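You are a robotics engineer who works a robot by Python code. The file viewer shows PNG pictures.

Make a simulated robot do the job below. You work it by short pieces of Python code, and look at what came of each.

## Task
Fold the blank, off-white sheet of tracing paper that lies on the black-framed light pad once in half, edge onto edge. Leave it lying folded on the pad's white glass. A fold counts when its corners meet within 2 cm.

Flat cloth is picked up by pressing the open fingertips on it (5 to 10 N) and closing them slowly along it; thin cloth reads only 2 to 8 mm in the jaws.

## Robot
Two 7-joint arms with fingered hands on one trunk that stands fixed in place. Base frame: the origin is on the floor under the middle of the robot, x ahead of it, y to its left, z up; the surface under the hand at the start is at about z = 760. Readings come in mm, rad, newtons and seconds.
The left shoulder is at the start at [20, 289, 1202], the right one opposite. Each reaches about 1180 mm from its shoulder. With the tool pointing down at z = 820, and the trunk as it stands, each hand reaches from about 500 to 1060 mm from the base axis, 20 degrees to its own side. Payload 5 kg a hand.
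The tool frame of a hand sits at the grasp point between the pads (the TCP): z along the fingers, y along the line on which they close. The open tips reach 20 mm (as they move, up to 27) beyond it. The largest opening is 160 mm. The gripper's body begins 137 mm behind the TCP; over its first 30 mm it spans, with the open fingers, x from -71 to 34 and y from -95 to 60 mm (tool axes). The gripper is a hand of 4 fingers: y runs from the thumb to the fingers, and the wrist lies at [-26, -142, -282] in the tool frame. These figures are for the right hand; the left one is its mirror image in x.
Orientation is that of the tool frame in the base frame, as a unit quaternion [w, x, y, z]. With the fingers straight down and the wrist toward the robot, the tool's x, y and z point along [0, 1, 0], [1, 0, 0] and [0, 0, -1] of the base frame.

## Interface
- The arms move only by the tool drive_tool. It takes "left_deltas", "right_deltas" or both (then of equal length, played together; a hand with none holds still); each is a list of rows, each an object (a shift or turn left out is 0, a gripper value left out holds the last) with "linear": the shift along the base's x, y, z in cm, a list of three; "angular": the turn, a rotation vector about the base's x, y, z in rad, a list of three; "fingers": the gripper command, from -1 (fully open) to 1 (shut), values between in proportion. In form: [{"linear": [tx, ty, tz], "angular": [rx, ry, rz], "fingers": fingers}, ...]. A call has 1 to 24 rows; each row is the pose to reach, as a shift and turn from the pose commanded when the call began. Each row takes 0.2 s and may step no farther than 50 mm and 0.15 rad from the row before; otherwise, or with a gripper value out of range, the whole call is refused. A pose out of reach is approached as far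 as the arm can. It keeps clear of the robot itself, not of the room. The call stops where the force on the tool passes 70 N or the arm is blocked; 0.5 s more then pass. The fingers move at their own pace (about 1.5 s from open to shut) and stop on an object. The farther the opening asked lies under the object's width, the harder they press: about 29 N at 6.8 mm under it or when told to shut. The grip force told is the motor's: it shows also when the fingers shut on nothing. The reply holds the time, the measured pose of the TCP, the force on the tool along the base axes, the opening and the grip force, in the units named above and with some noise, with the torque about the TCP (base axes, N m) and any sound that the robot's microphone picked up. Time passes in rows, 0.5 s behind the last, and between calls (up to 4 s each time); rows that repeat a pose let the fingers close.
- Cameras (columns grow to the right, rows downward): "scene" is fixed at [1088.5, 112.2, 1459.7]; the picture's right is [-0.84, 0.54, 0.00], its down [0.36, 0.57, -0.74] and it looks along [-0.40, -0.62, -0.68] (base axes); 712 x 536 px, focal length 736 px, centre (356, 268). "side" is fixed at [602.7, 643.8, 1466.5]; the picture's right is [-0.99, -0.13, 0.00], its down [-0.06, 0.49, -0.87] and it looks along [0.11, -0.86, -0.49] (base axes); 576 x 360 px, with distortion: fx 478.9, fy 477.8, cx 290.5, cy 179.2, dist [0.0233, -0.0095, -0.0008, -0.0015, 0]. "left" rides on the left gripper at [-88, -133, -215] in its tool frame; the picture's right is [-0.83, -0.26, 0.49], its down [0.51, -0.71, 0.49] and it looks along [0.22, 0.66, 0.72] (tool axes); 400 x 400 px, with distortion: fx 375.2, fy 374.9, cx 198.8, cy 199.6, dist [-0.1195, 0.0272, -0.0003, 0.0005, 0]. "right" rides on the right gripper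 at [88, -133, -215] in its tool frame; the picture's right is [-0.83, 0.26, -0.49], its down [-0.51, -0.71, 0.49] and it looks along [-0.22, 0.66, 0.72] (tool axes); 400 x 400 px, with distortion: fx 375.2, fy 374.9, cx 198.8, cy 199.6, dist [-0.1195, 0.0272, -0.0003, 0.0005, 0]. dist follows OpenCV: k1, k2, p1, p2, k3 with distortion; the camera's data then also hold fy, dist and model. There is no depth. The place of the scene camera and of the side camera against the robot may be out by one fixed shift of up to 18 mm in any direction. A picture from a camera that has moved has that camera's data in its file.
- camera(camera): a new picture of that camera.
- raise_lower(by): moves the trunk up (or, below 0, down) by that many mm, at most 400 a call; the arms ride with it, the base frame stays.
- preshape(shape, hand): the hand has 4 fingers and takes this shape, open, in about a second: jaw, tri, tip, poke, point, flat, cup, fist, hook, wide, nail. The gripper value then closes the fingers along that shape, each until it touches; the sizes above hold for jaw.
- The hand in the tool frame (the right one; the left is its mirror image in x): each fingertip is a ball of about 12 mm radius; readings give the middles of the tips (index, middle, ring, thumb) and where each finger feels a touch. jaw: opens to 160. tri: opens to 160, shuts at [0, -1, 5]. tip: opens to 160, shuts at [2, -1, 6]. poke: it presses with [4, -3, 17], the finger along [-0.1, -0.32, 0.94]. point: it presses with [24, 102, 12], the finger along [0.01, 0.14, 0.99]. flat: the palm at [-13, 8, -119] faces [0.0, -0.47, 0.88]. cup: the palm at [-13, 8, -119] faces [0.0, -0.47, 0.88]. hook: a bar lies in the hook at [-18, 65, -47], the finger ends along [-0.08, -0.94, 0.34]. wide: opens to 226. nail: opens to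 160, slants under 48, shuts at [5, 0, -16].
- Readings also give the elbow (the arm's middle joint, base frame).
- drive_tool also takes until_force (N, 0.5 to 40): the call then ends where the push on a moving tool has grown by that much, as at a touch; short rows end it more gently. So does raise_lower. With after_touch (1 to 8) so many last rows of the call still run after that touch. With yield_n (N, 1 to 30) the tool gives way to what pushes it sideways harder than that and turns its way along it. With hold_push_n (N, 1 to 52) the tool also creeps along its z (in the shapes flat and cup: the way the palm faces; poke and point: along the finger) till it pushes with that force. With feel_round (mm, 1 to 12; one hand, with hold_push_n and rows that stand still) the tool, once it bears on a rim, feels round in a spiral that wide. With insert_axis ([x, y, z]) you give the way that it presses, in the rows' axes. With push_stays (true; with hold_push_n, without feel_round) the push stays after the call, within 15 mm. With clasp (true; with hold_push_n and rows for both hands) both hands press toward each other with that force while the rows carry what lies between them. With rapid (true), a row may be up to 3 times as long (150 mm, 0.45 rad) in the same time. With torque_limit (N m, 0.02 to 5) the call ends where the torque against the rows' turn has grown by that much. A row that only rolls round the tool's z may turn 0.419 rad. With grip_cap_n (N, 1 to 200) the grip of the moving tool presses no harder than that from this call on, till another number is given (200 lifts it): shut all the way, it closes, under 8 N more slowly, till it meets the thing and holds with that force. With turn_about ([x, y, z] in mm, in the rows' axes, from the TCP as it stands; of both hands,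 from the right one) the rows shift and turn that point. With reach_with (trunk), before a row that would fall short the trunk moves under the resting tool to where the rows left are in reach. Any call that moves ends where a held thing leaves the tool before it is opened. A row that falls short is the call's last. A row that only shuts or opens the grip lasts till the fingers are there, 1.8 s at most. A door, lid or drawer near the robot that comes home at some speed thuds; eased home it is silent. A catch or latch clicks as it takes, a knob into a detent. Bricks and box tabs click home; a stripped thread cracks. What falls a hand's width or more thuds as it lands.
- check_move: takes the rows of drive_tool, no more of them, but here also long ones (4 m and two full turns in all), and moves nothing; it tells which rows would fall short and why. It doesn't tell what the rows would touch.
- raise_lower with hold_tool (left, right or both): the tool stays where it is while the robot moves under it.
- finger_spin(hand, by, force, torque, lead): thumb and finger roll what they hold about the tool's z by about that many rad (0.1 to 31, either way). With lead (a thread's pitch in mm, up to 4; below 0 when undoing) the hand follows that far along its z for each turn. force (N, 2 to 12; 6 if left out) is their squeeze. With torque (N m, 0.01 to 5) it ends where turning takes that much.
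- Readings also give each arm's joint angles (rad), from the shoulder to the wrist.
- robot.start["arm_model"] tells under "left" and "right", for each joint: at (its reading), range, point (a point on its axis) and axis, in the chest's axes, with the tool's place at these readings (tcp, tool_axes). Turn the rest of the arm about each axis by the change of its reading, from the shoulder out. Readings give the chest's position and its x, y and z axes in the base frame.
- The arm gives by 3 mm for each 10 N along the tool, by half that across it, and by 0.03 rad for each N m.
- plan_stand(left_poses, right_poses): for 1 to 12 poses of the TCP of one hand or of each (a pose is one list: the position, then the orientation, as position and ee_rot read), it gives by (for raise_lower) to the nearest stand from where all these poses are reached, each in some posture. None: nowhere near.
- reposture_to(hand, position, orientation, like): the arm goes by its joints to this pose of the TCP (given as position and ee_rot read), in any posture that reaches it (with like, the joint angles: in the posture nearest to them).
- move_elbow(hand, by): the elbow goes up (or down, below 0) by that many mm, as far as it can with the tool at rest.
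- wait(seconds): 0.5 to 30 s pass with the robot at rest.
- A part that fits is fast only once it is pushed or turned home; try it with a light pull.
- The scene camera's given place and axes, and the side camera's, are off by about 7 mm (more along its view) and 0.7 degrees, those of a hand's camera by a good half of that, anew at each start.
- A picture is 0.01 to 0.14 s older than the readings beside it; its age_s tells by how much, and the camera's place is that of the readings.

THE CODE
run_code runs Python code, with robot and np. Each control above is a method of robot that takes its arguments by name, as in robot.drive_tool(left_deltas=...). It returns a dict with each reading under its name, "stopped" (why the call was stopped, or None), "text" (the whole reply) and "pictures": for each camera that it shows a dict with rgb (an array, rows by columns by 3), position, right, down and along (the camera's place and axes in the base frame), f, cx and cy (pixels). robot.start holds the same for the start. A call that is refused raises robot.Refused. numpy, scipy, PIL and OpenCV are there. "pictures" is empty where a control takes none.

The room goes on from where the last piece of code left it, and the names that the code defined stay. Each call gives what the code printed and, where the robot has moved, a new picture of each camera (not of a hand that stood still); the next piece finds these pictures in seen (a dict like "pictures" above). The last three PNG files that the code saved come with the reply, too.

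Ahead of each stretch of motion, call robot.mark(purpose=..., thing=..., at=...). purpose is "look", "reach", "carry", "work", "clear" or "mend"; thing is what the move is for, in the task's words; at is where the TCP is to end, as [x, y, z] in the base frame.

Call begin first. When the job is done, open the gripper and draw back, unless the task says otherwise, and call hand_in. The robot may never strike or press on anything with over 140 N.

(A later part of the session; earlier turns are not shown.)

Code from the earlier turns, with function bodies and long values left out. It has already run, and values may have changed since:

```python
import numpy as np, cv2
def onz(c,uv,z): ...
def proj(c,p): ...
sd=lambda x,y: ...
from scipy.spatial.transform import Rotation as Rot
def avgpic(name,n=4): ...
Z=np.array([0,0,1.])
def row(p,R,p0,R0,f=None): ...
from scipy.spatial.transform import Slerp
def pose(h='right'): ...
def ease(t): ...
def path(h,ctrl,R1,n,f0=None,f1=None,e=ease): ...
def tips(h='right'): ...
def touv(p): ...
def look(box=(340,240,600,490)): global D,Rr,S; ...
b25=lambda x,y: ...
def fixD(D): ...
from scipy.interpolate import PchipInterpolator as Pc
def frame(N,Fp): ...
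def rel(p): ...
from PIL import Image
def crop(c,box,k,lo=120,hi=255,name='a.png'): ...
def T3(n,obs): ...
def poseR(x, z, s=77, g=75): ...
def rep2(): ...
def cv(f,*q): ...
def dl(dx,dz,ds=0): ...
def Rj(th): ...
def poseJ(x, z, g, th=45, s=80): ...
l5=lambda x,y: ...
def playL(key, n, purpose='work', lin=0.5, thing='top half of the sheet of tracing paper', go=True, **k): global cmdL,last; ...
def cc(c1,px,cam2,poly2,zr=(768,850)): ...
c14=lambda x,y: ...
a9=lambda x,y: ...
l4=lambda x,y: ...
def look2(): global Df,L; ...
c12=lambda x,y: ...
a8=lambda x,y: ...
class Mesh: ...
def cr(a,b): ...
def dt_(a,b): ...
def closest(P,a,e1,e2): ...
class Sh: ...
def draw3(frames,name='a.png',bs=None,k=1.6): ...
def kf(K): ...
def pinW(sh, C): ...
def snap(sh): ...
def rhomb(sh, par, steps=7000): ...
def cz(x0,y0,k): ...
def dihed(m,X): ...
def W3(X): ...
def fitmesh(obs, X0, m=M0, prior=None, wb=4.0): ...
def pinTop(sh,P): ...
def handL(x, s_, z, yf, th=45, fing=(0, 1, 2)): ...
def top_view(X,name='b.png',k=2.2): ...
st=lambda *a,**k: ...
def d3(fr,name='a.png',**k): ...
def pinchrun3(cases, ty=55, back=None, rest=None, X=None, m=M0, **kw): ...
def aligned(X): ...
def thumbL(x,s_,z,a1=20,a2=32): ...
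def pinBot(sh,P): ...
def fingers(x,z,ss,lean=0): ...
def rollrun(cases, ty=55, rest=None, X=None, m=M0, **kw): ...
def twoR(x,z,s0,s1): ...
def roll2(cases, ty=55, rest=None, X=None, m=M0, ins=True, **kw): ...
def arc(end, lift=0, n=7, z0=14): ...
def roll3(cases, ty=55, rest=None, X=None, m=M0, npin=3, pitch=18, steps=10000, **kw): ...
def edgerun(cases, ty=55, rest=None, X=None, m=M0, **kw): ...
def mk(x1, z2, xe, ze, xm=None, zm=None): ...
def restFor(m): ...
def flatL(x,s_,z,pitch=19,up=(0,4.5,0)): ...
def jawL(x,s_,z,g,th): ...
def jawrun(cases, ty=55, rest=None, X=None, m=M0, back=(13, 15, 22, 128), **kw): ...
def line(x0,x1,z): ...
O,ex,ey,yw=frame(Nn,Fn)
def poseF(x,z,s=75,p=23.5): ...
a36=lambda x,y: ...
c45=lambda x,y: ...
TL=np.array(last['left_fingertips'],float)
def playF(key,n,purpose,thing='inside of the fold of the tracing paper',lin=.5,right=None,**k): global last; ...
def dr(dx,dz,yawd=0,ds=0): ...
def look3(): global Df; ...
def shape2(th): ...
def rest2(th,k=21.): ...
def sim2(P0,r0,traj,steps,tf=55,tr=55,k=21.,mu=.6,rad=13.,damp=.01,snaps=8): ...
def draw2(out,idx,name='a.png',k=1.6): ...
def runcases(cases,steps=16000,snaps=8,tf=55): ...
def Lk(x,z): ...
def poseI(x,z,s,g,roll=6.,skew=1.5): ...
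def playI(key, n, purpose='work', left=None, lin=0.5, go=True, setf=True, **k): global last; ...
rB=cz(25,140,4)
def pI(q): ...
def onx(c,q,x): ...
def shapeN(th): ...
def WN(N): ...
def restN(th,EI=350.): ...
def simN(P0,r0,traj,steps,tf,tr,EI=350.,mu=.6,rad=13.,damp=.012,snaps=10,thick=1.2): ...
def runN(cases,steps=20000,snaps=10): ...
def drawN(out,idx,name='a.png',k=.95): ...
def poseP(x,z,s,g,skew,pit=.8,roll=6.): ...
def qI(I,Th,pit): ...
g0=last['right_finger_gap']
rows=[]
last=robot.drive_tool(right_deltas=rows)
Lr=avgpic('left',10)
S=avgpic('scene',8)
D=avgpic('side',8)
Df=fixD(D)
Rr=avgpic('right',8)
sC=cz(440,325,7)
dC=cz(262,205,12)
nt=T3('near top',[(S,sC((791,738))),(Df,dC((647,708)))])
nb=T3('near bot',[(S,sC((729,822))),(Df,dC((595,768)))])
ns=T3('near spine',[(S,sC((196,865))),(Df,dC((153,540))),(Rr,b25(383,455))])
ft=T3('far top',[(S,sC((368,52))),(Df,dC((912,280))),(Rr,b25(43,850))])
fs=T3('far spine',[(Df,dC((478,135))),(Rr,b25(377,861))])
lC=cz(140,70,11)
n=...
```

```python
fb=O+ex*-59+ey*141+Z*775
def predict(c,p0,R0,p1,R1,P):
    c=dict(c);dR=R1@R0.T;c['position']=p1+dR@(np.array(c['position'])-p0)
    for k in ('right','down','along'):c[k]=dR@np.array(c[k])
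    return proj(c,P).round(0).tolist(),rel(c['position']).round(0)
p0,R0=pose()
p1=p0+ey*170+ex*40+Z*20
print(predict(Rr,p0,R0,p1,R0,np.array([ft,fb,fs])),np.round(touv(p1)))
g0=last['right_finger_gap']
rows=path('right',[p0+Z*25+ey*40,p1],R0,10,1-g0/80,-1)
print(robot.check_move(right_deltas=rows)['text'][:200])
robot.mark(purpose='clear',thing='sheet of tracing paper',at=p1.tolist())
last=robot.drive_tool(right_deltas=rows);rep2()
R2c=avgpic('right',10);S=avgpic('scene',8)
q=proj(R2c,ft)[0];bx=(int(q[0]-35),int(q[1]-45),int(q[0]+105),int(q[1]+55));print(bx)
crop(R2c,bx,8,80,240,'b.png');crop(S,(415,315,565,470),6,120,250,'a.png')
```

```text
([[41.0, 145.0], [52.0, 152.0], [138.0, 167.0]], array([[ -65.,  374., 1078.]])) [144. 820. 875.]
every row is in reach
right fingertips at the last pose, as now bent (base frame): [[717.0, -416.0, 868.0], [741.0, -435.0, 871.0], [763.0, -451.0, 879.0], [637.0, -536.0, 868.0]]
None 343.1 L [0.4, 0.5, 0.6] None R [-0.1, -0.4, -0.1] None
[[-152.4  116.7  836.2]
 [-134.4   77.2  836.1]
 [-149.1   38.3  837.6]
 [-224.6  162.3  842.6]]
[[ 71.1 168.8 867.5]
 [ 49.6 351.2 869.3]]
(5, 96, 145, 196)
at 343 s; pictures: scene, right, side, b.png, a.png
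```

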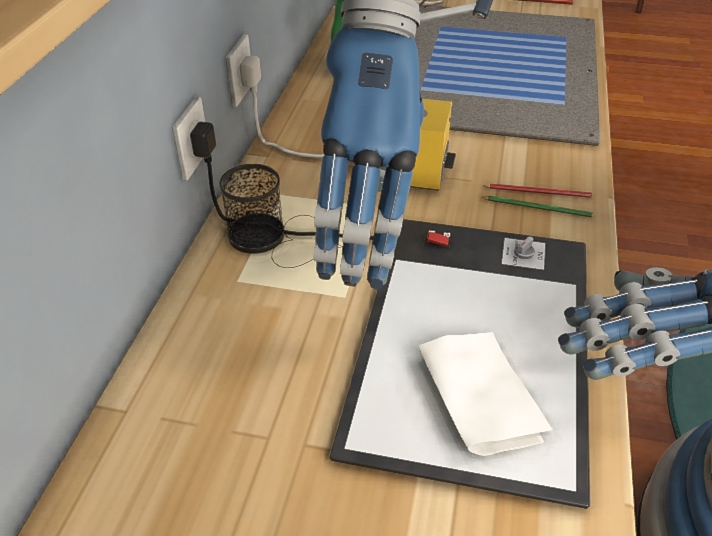

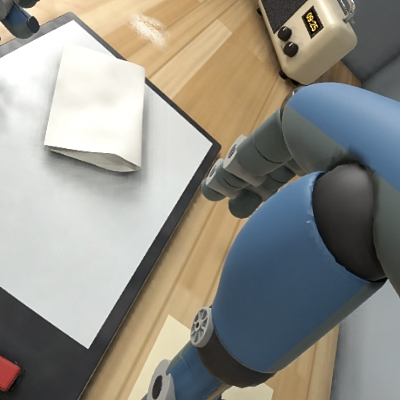

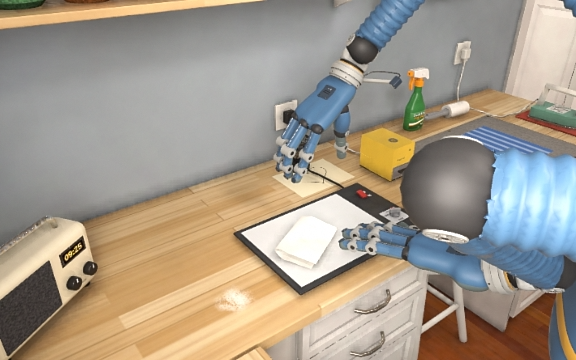

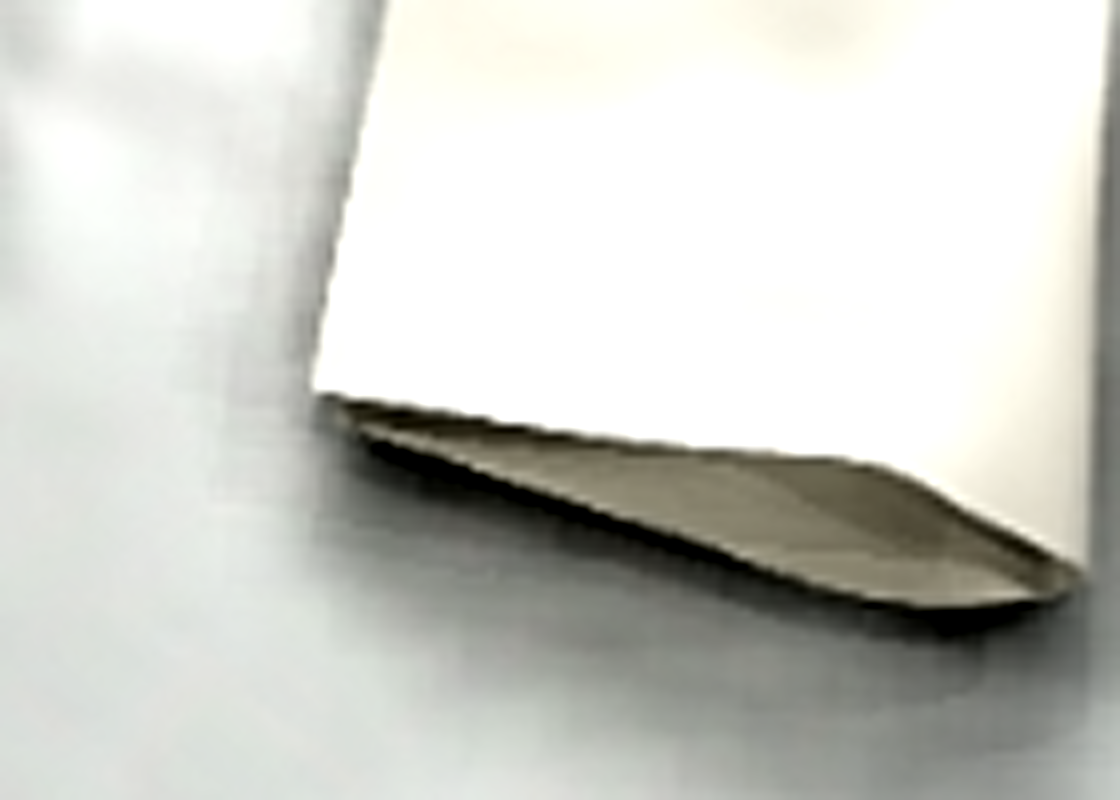

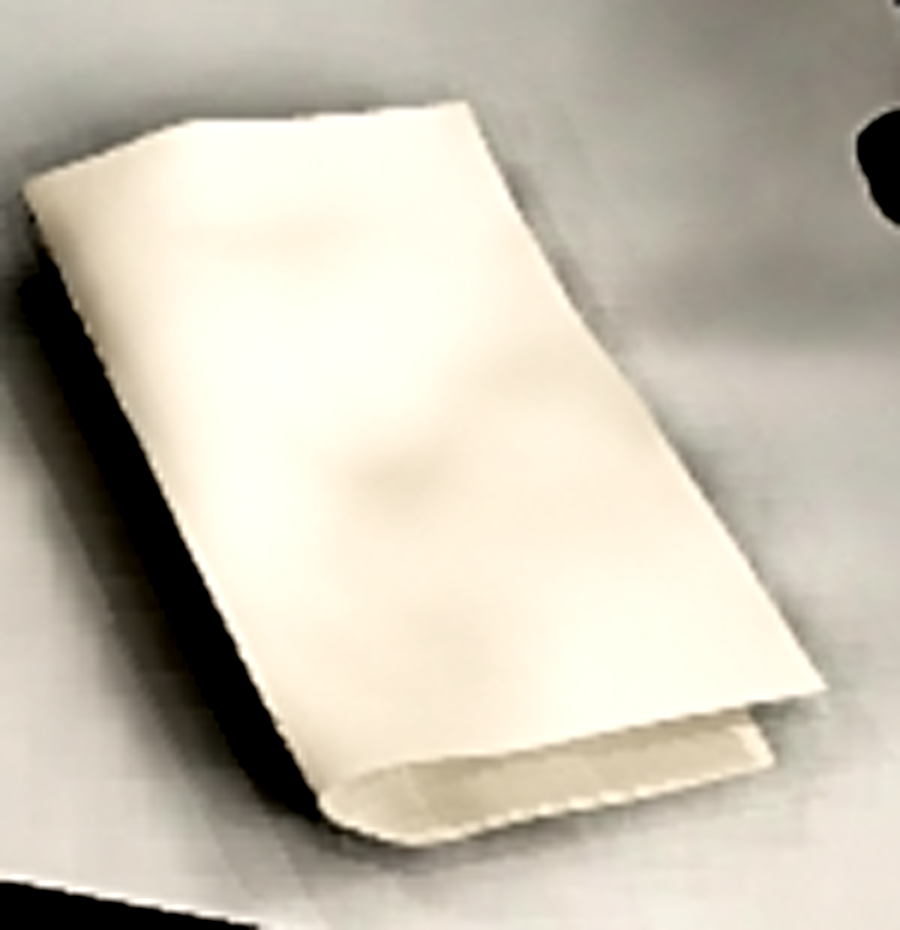

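```python
rD=cz(5,96,8);Lr=avgpic('left',10);D=avgpic('side',10);Df=fixD(D)
a=T3('far top',[(R2c,rD((312,392))),(Lr,lC((690,465)))]);b=T3('far bot',[(R2c,rD((334,420))),(Lr,lC((697,548)))])
print('far',(rel(a)-rel(b)).round(1),np.linalg.norm(a-b).round(1))
s6=cz(415,315,6)
a=T3('near top',[(S,s6((829,688))),(Df,dC((647,708)))]);b=T3('near bot',[(S,s6((776,765))),(Df,dC((595,768)))])
print('near',(rel(a)-rel(b)).round(1),np.linalg.norm(a-b).round(1))
crop(S,(520,415,565,455),22,150,255,'a.png');crop(D,(300,252,328,276),34,150,255,'c.png');crop(R2c,(30,25,160,110),8,120,255,'b.png')
```

```text
far top [-67.6 145.4 783.8] [1.8 1.8]
far bot [-64.  140.8 775.3] [2. 2.]
far [[-3.6  4.6  8.6]] 10.4
near top [-106.3   -0.9  790. ] [0.7 0.7]
near bot [-98.1  -5.7 774.6] [0.2 0.2]
near [[-8.2  4.8 15.4]] 18.1
at 343 s; pictures: a.png, c.png, b.png
```

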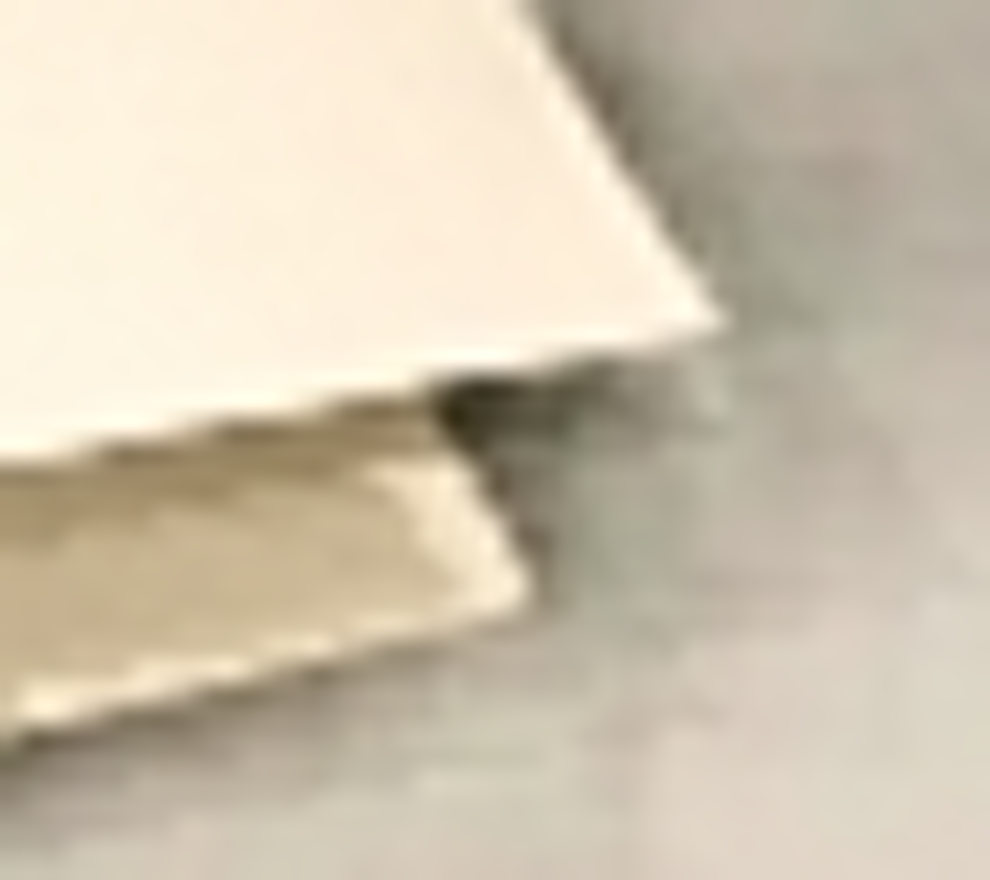

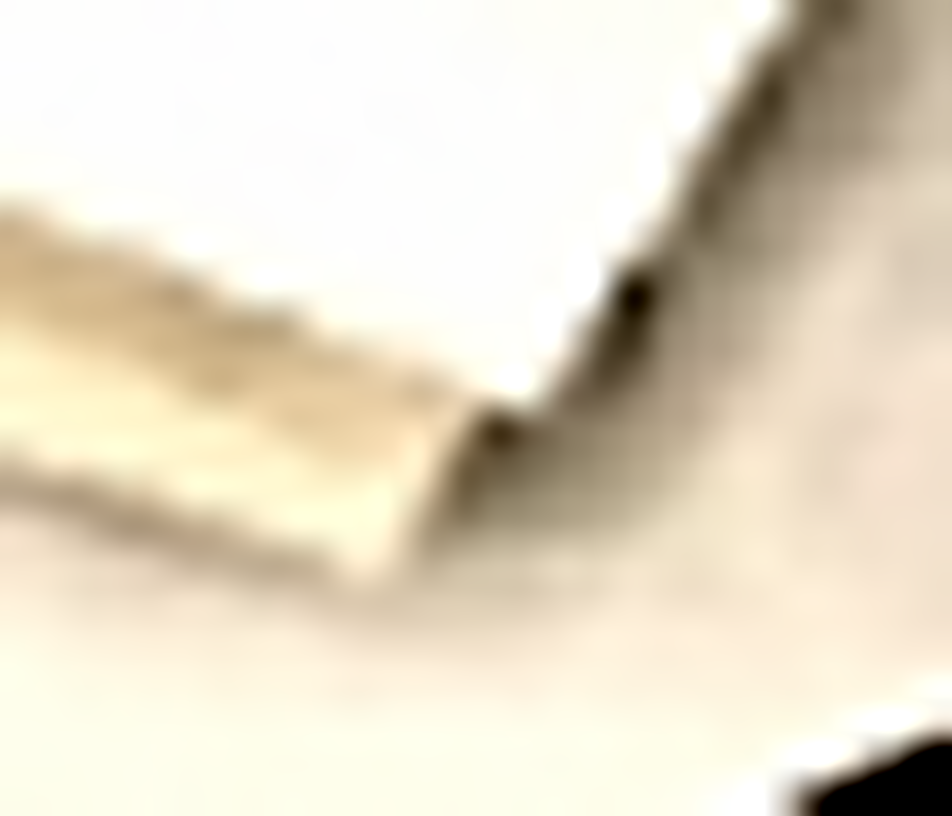

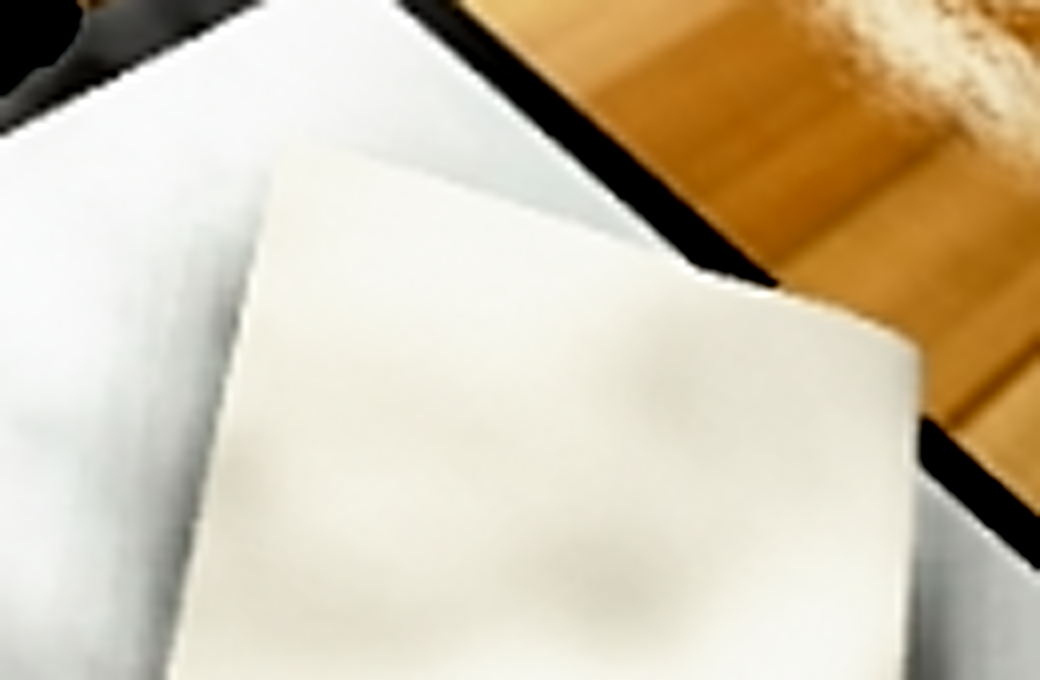

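```python
s22=cz(520,415,22);d34=cz(300,252,34)
a=T3('near top',[(S,s22((733,325))),(Df,d34((535,418)))]);b=T3('near bot',[(S,s22((540,602))),(Df,d34((372,592)))]);print((rel(a)-rel(b)).round(1),np.linalg.norm(a-b))
fs2=T3('far spine',[(S,s6((20,187))),(R2c,rD((1086,577))),(Rr,b25(377,861))])
fB=T3('far B',[(S,s6((195,122))),(R2c,rD((878,465)))])
print(cc(S,[s6(q) for q in [(300,760),(240,650),(180,530),(125,410),(70,290)]],Rr,[b25(*q) for q in [(383,455),(382,560),(378,660),(376,760),(377,861)]]).round(1))
Oold,exold,eyold,ywold=O,ex,ey,yw
d=(fs2-ns)*[1,1,0];d/=np.linalg.norm(d);e_=np.cross(d,-Z)
O,ex,ey,yw=frame(touv(ns+e_*8-d*1)[:2],touv(fs2+e_*9)[:2]);print(np.round(touv(O),1),yw)
for n,p in (('ns',ns),('fs',fs2),('nt',nt),('nb',nb),('ft',ft),('fB',fB)):print(n,rel(p).round(1))
print(rel(tips('left')).round(1))
p,R=poseF(-75,783,76);print('left tips uv',[np.round(touv(t)) for t in p+TL@R.T])
p0,R0=pose('left');print(robot.check_move(left_deltas=[row(*poseF(-100,822,76),p0,R0),row(p,R,p0,R0)])['text'][:160])
p0,R0=pose();print(robot.check_move(right_deltas=[row(*poseP(-19,836,75,8,0,0),p0,R0),row(*poseP(-9,788,75,8,0,0),p0,R0),row(*poseP(-6,788,75,96,0),p0,R0)])['text'][:160])
```

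```text
near top [-106.3   -1.3  789.8] [1. 1.]
near bot [-97.7  -6.7 775. ] [1.1 1.1]
[[-8.5  5.5 14.8]] 17.97083582395376
far spine [ 24.4 125.4 794.7] [0.6 1.1 1.3]
far B [ -9.2 133.5 803.5] [2.4 2.4]
[[ -6.5 -13.6 797.7   0.2]
 [ -0.3  11.4 796.2   0.2]
 [  6.   39.5 795.2   0.1]
 [ 11.8  68.8 794.5   0.2]
 [ 18.1  98.8 794.8   0. ]]
[395.  677.9   0. ] -150.71149342688554
ns [[ -8.    0.9 795.9]]
fs [[ -9.  150.7 794.7]]
nt [[-108.4   -1.5  789.7]]
nb [[-99.4  -3.9 774.4]]
ft [[-107.2  151.8  786.4]]
fB [[-43.5 151.2 803.5]]
[[-179.6  103.2  836.2]
 [-153.3   68.7  836.1]
 [-158.9   27.5  837.6]
 [-260.   131.7  842.6]]
left tips uv [array([250., 654., 784.]), array([292., 650., 783.]), array([318., 618., 784.]), array([173., 613., 790.])]
every row is in reach
left fingertips at the last pose, as now bent (base frame): [[638.0, -286.0, 783.0], [666.0, -252.0, 783.0], [662.0, -212.0, 784.0], [556.
every row is in reach
right fingertips at the last pose, as now bent (base frame): [[761.0, -182.0, 791.0], [789.0, -192.0, 792.0], [816.0, -201.0, 802.0], [705
at 343 s; pictures: scene, side
```

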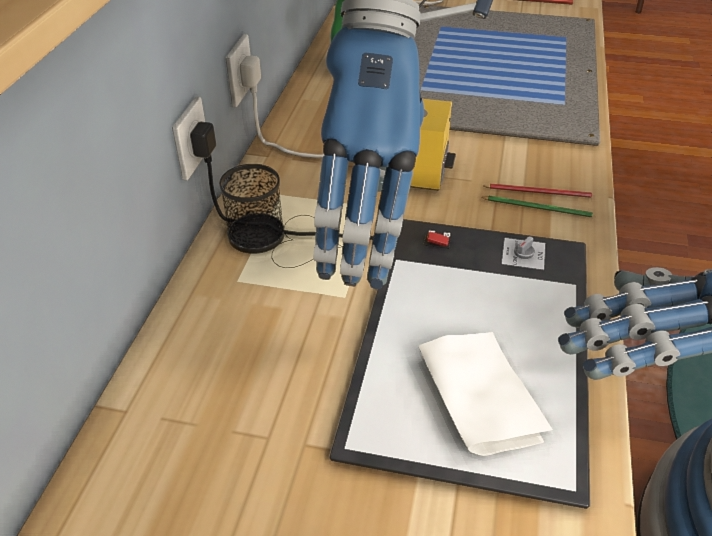

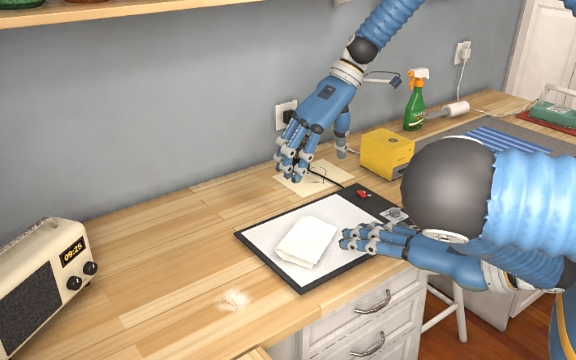

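```python
n=14
p0,R0=pose('left');pe,Re=poseF(-74,781,75,23.5);sl=Slerp([0,1],Rot.from_matrix([R0,Re]));T=rel(tips('left'))[1]
f=Pc([0,.35,.65,1],np.array([(T[0],T[1],T[2]),(-108,73,831),(-80,75,812),(-74,75,781)]));ll_=[]
for i in range(1,n+1):
    t=.3*i/n+.7*ease(i/n);q=f(t);R=sl(ease(min(1,t/.7))).as_matrix();ll_.append(row(O+ex*q[0]+ey*q[1]+Z*q[2]-R@TL[1],R,p0,R0))
p1,R1=poseP(-19,834,75.5,8,0,0)
rr_=path('right',[p1+Z*38+ey*50,p1],R1,n,-1,.9)
robot.mark(purpose='reach',thing='fold of the tracing paper',at=p1.tolist())
last=robot.drive_tool(left_deltas=ll_,right_deltas=rr_);rep2();print(last['right_finger_gap'])
look();Df=fixD(D)
crop(S,(430,365,565,470),7,120,255,'a.png')
```

```text
None 347.5 L [-0.5, 0.3, 3.2] None R [0.4, -0.2, 0.6] None
[[ -93.   114.2  783.9]
 [ -73.7   75.3  783.7]
 [ -89.6   37.2  784.4]
 [-164.9  161.3  789.4]]
[[-19.1  59.1 832.6]
 [-18.5  93.7 835.7]]
7.1
at 348 s; pictures: scene, right, left, side, b.png, c.png, a.png
```

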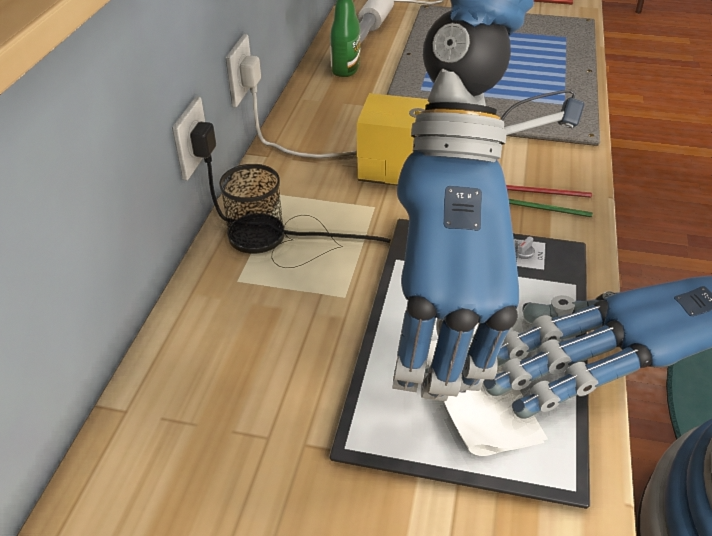

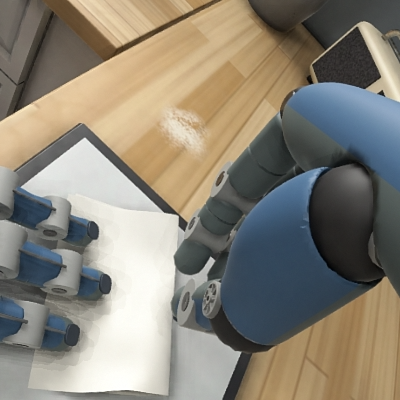

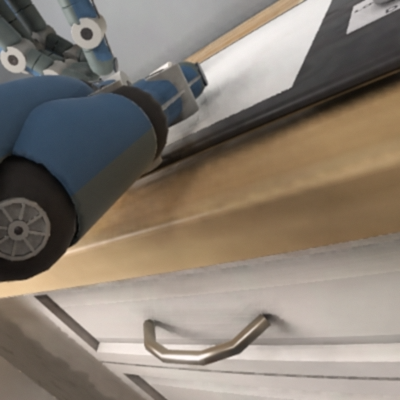

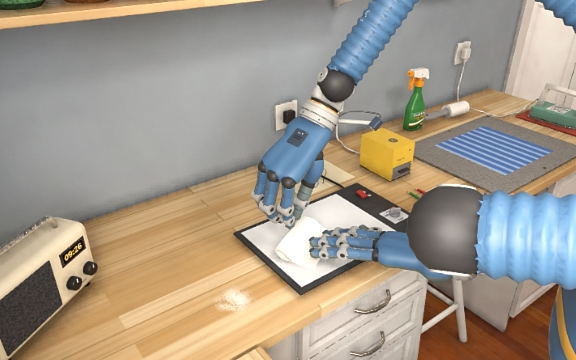

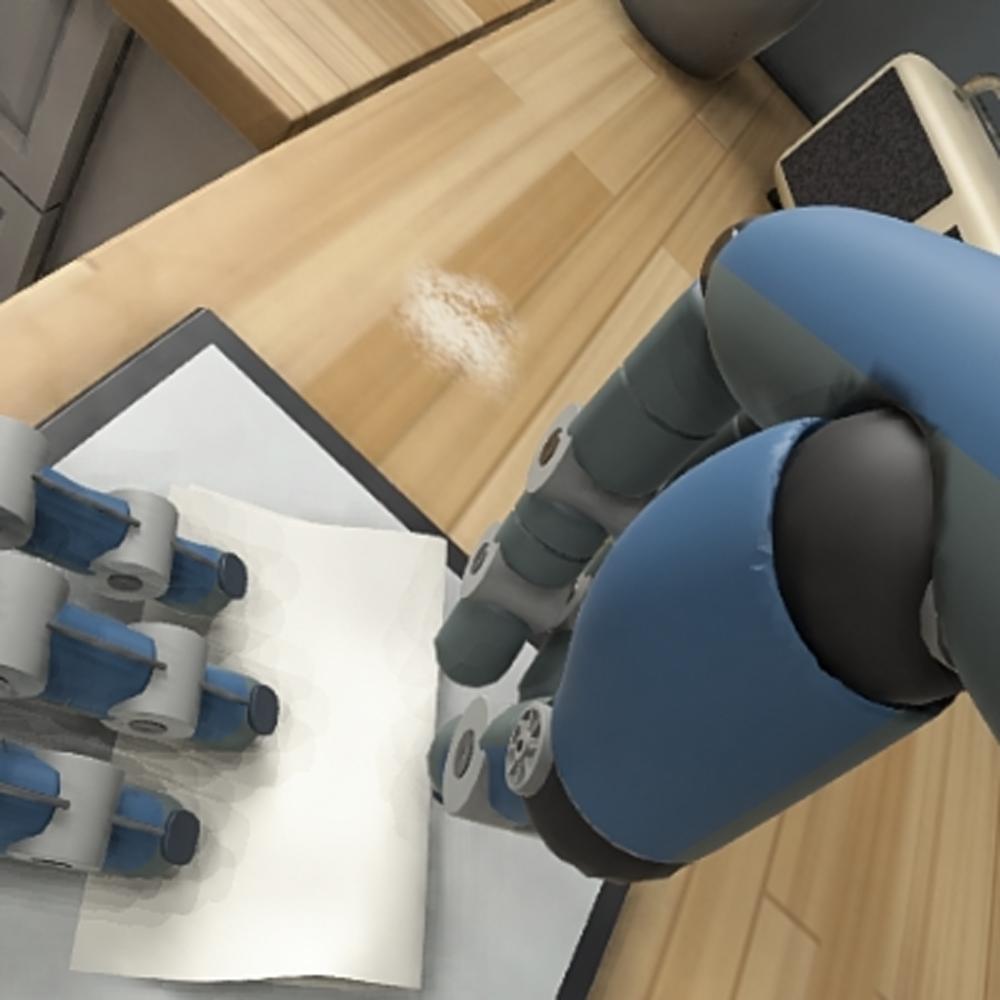

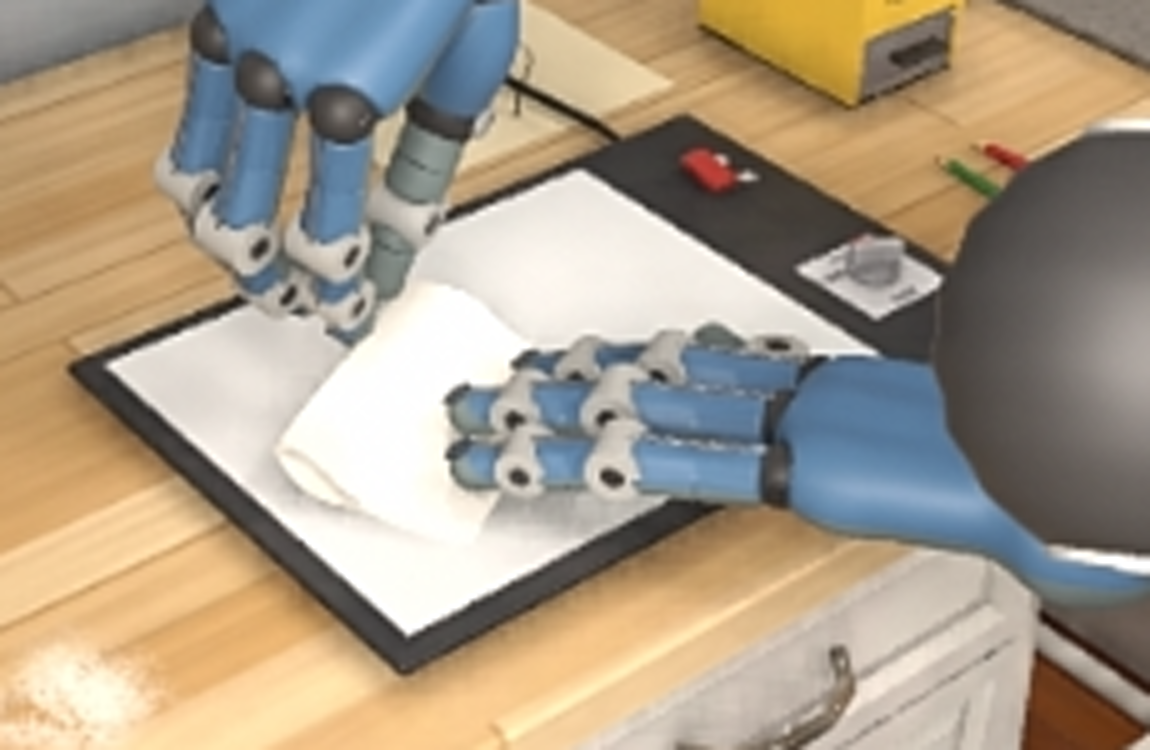

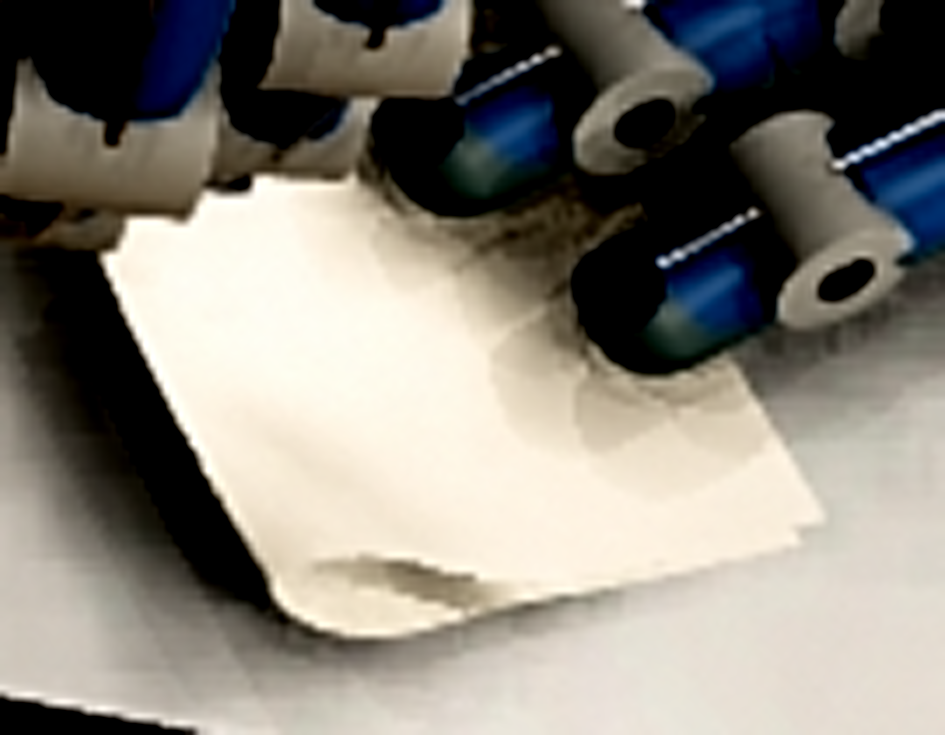

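```python
n=12
playI([(-20.5,816,75.5,7.1),(-13.5,805,75.5,7.1),(-9.5,795.5,75.5,7.1),(-8.3,788,75.5,7.1)],n,setf=False,left=[dl(0,3.5*ease(np.clip((i-6)/4,0,1))) for i in range(1,n+1)])
look();Df=fixD(D)
crop(S,(430,365,565,470),7,100,255,'a.png')
im=crop(Rr,(25,140,225,400),4,70,255,'b.png').astype(np.uint8).copy()
for T in tips()[[0,3]]:
    q=proj(Rr,np.r_[T[:2],773])[0];cv2.circle(im,(int((q[0]-25+.5)*4),int((q[1]-140+.5)*4)),4,(0,255,0),-1)
for s in range(0,151,10):
    q=proj(Rr,O+ey*s+Z*773)[0];cv2.circle(im,(int((q[0]-25+.5)*4),int((q[1]-140+.5)*4)),3,(0,0,255),-1)
Image.fromarray(im).save('b.png')
```

```text
None 350.3 L [1.1, -0.5, 1.2] None R [0.9, 0.1, 0.3] None
[[ -91.7  114.6  785.5]
 [ -74.2   74.7  784.2]
 [ -89.    37.5  786.5]
 [-164.4  161.5  791.7]]
[[ -8.   55.1 788.4]
 [ -8.   90.5 790.3]]
at 350 s; pictures: scene, right, left, side, c.png, a.png, b.png
```

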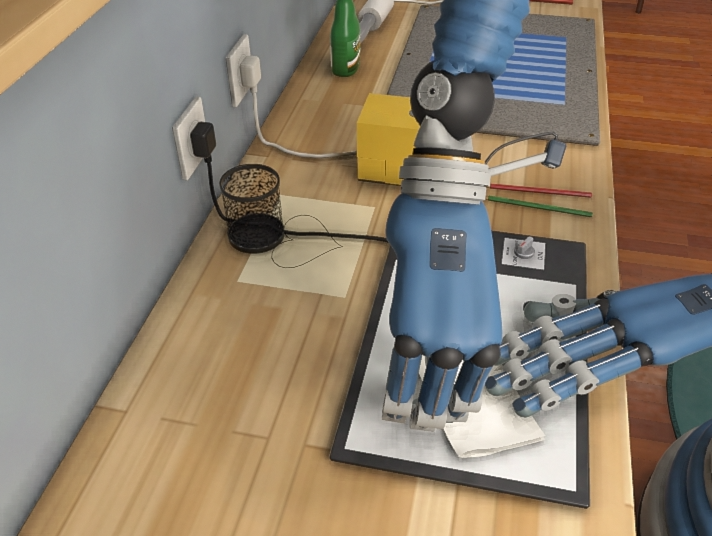

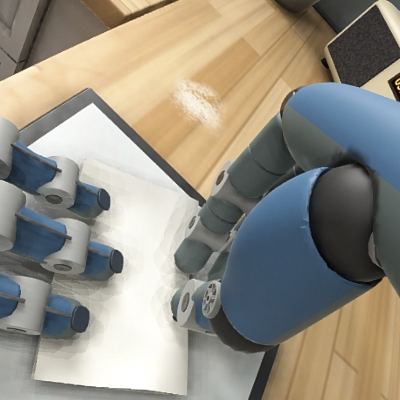

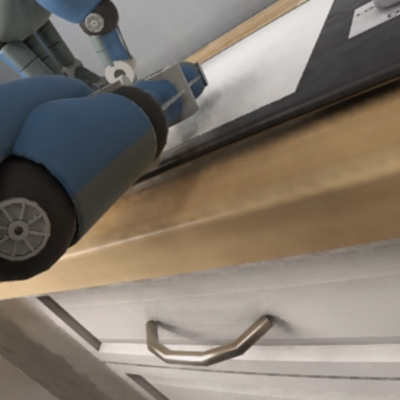

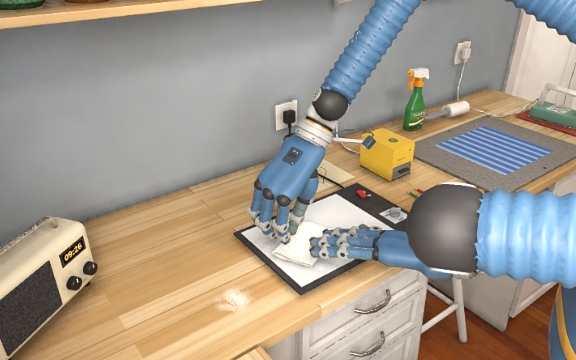

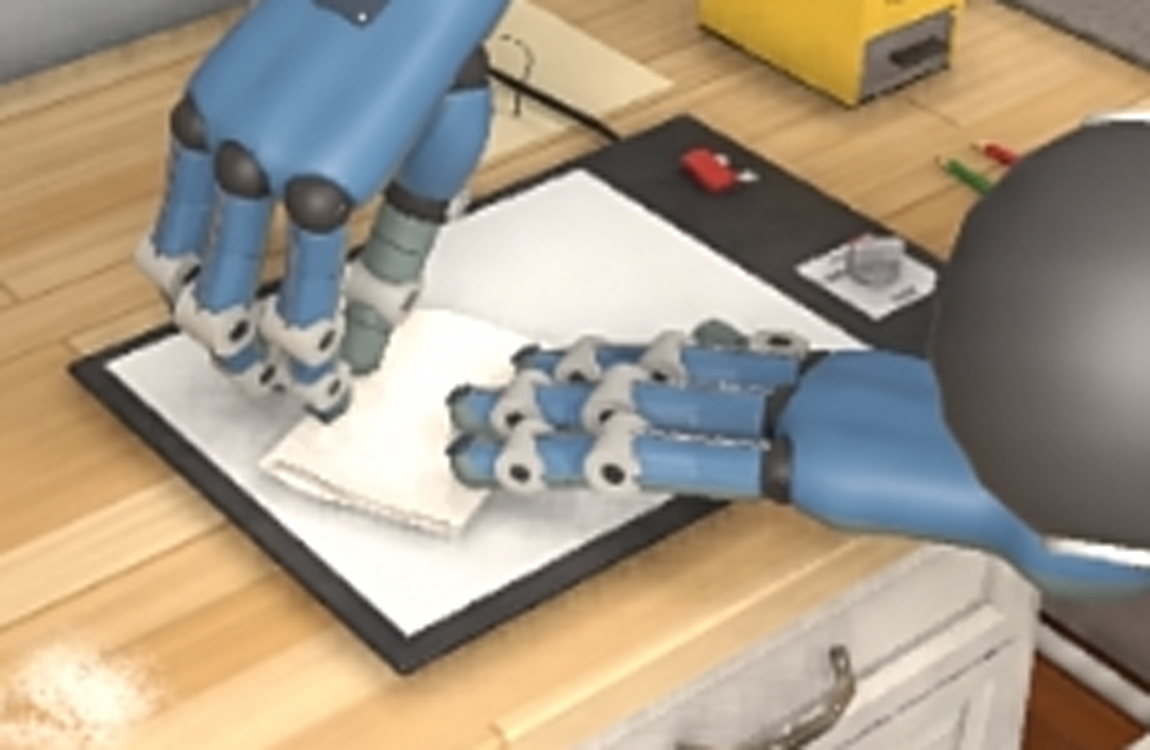

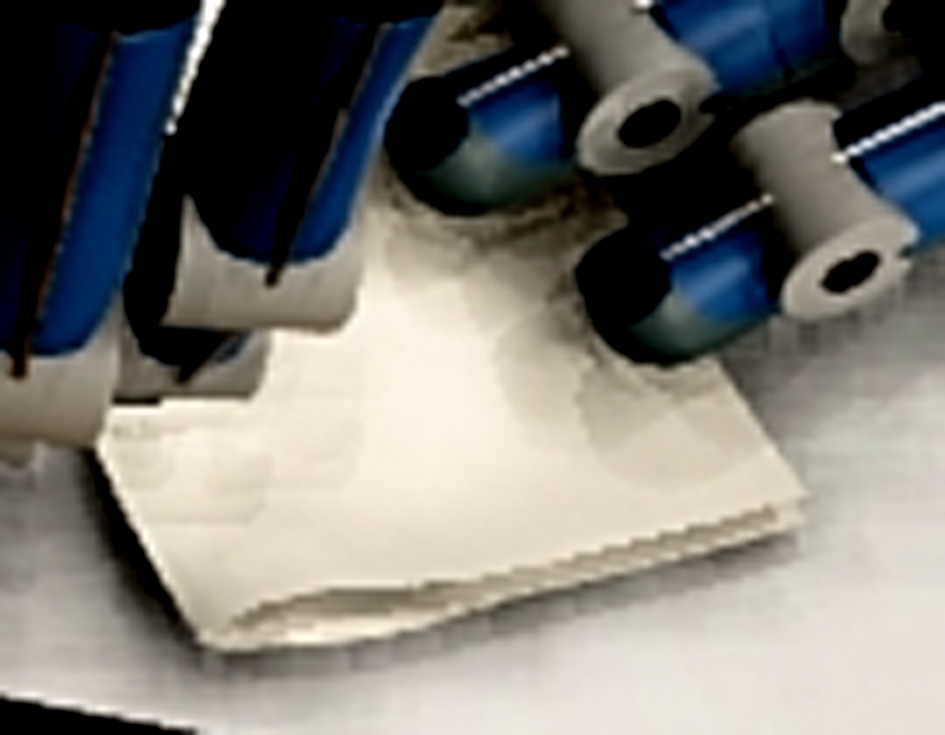

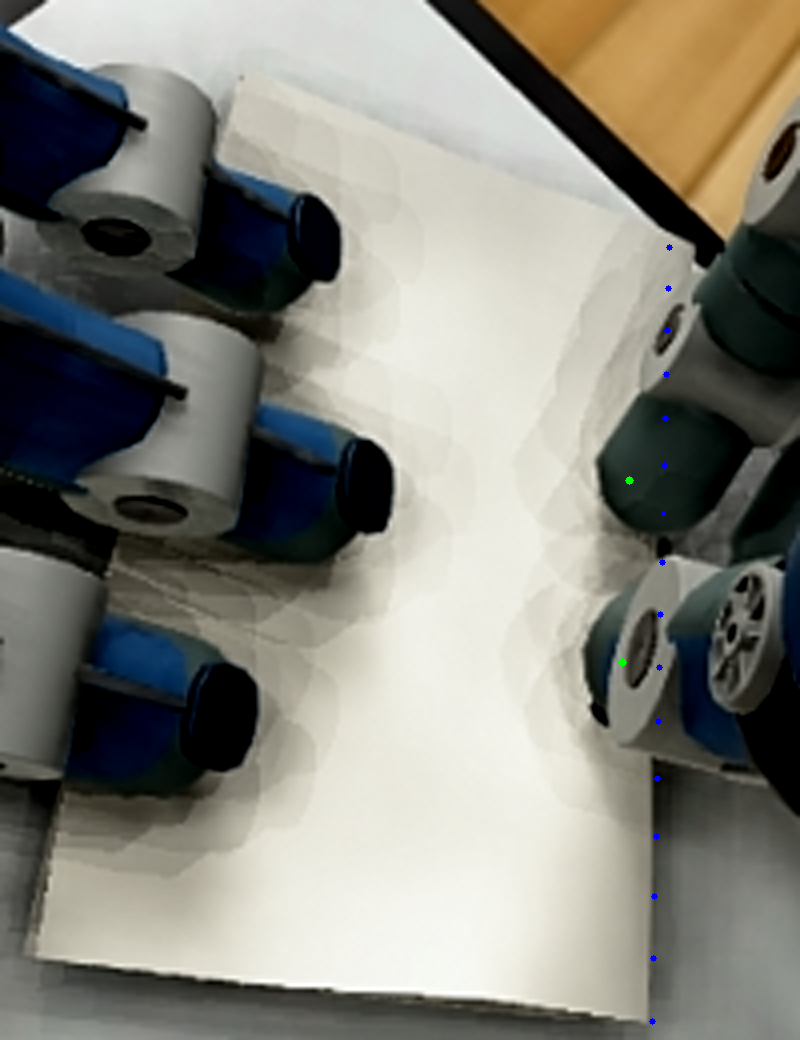

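```python
sE=cz(430,365,7)
T3('near spine',[(S,sE((203,643))),(Rr,rB((693,245))),(Df,sd(258,464))])
T3('near top',[(S,sE((808,495))),(Rr,rB((243,73)))]);print(rel(onz(S,sE((800,525)),778)))
for z in (773,777,781,785):
    print(z,'far',rel(onz(Rr,rB((647,1022)),z)).round(1),rel(onz(Rr,rB((652,780)),z)).round(1),'near',[rel(onz(S,sE(q),z))[0,:2].round(1).tolist() for q in [(150,550),(100,450)]])
print(rel(onz(Rr,rB((36,958)),780)),rel(onz(Rr,rB((25,945)),776)))
```

```text
near spine [  0.3   3.  782.2] [1.3 0.9 1.2]
near top [-99.4   1.2 780.7] [2.7 2.7]
[[-99.4  -3.  778. ]]
773 far [[ -0.9 150.2 773. ]] [[ -1.  110.5 773. ]] near [[-2.3, 25.3], [-1.8, 45.1]]
777 far [[ -3.5 150.5 777. ]] [[ -3.6 111.6 777. ]] near [[-0.9, 22.9], [-0.4, 42.5]]
781 far [[ -6.1 150.8 781. ]] [[ -6.2 112.6 781. ]] near [[0.5, 20.5], [0.9, 40.0]]
785 far [[ -8.7 151.1 785. ]] [[ -8.8 113.6 785. ]] near [[1.8, 18.1], [2.3, 37.5]]
[[-100.8  149.5  780. ]] [[-101.7  147.8  776. ]]
at 350 s; pictures: none, as the robot has not moved
```

```python
p0,R0=pose();T=rel(tips());m=(T[0]+T[3])/2;g0=last['right_finger_gap']
key=np.array([(m[0],m[1],g0,0,0),(-7.7,74.3,24,-.5,.2),(-7.5,76,47,-1,.4),(-7.4,77.5,72,-1.2,.5),(-7.3,78.3,94,-1.2,.5)]);f=Pc(np.linspace(0,1,5),key)
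pI=lambda q:poseP(q[0],m[2],q[1],q[2],q[3],q[4])
pa,Ra=pI(key[0]);dp=p0-pa;dq=R0@Ra.T;rows=[row(p0,R0,p0,R0)]*3;n=17
for i in range(1,n+1):
    q=f(.5*i/n+.5*ease(i/n));p,R=pI(q);rows.append(row(p+dp,dq@R,p0,R0,1-q[2]/80))
rows+=[rows[-1]]*2
robot.mark(purpose='work',thing='fold of the tracing paper',at=(p+dp).tolist())
last=robot.drive_tool(right_deltas=rows,hold_push_n=15,push_stays=True);rep2();print(last['right_finger_gap']);look()
```

```text
None 355.4 L [0.3, -0.2, -0.5] None R [-0.3, 0.1, 18.4] [[15.8, 57.0, 20.3], None, None, [5.6, -58.1, 18.8]]
[[ -91.6  114.6  784.8]
 [ -73.    76.4  785.6]
 [ -88.8   37.5  785.7]
 [-164.2  161.5  791.2]]
[[ -5.5  22.8 786.9]
 [ -7.2 131.1 788.8]]
78.3
at 355 s; pictures: scene, right, side, a.png, b.png, c.png
```

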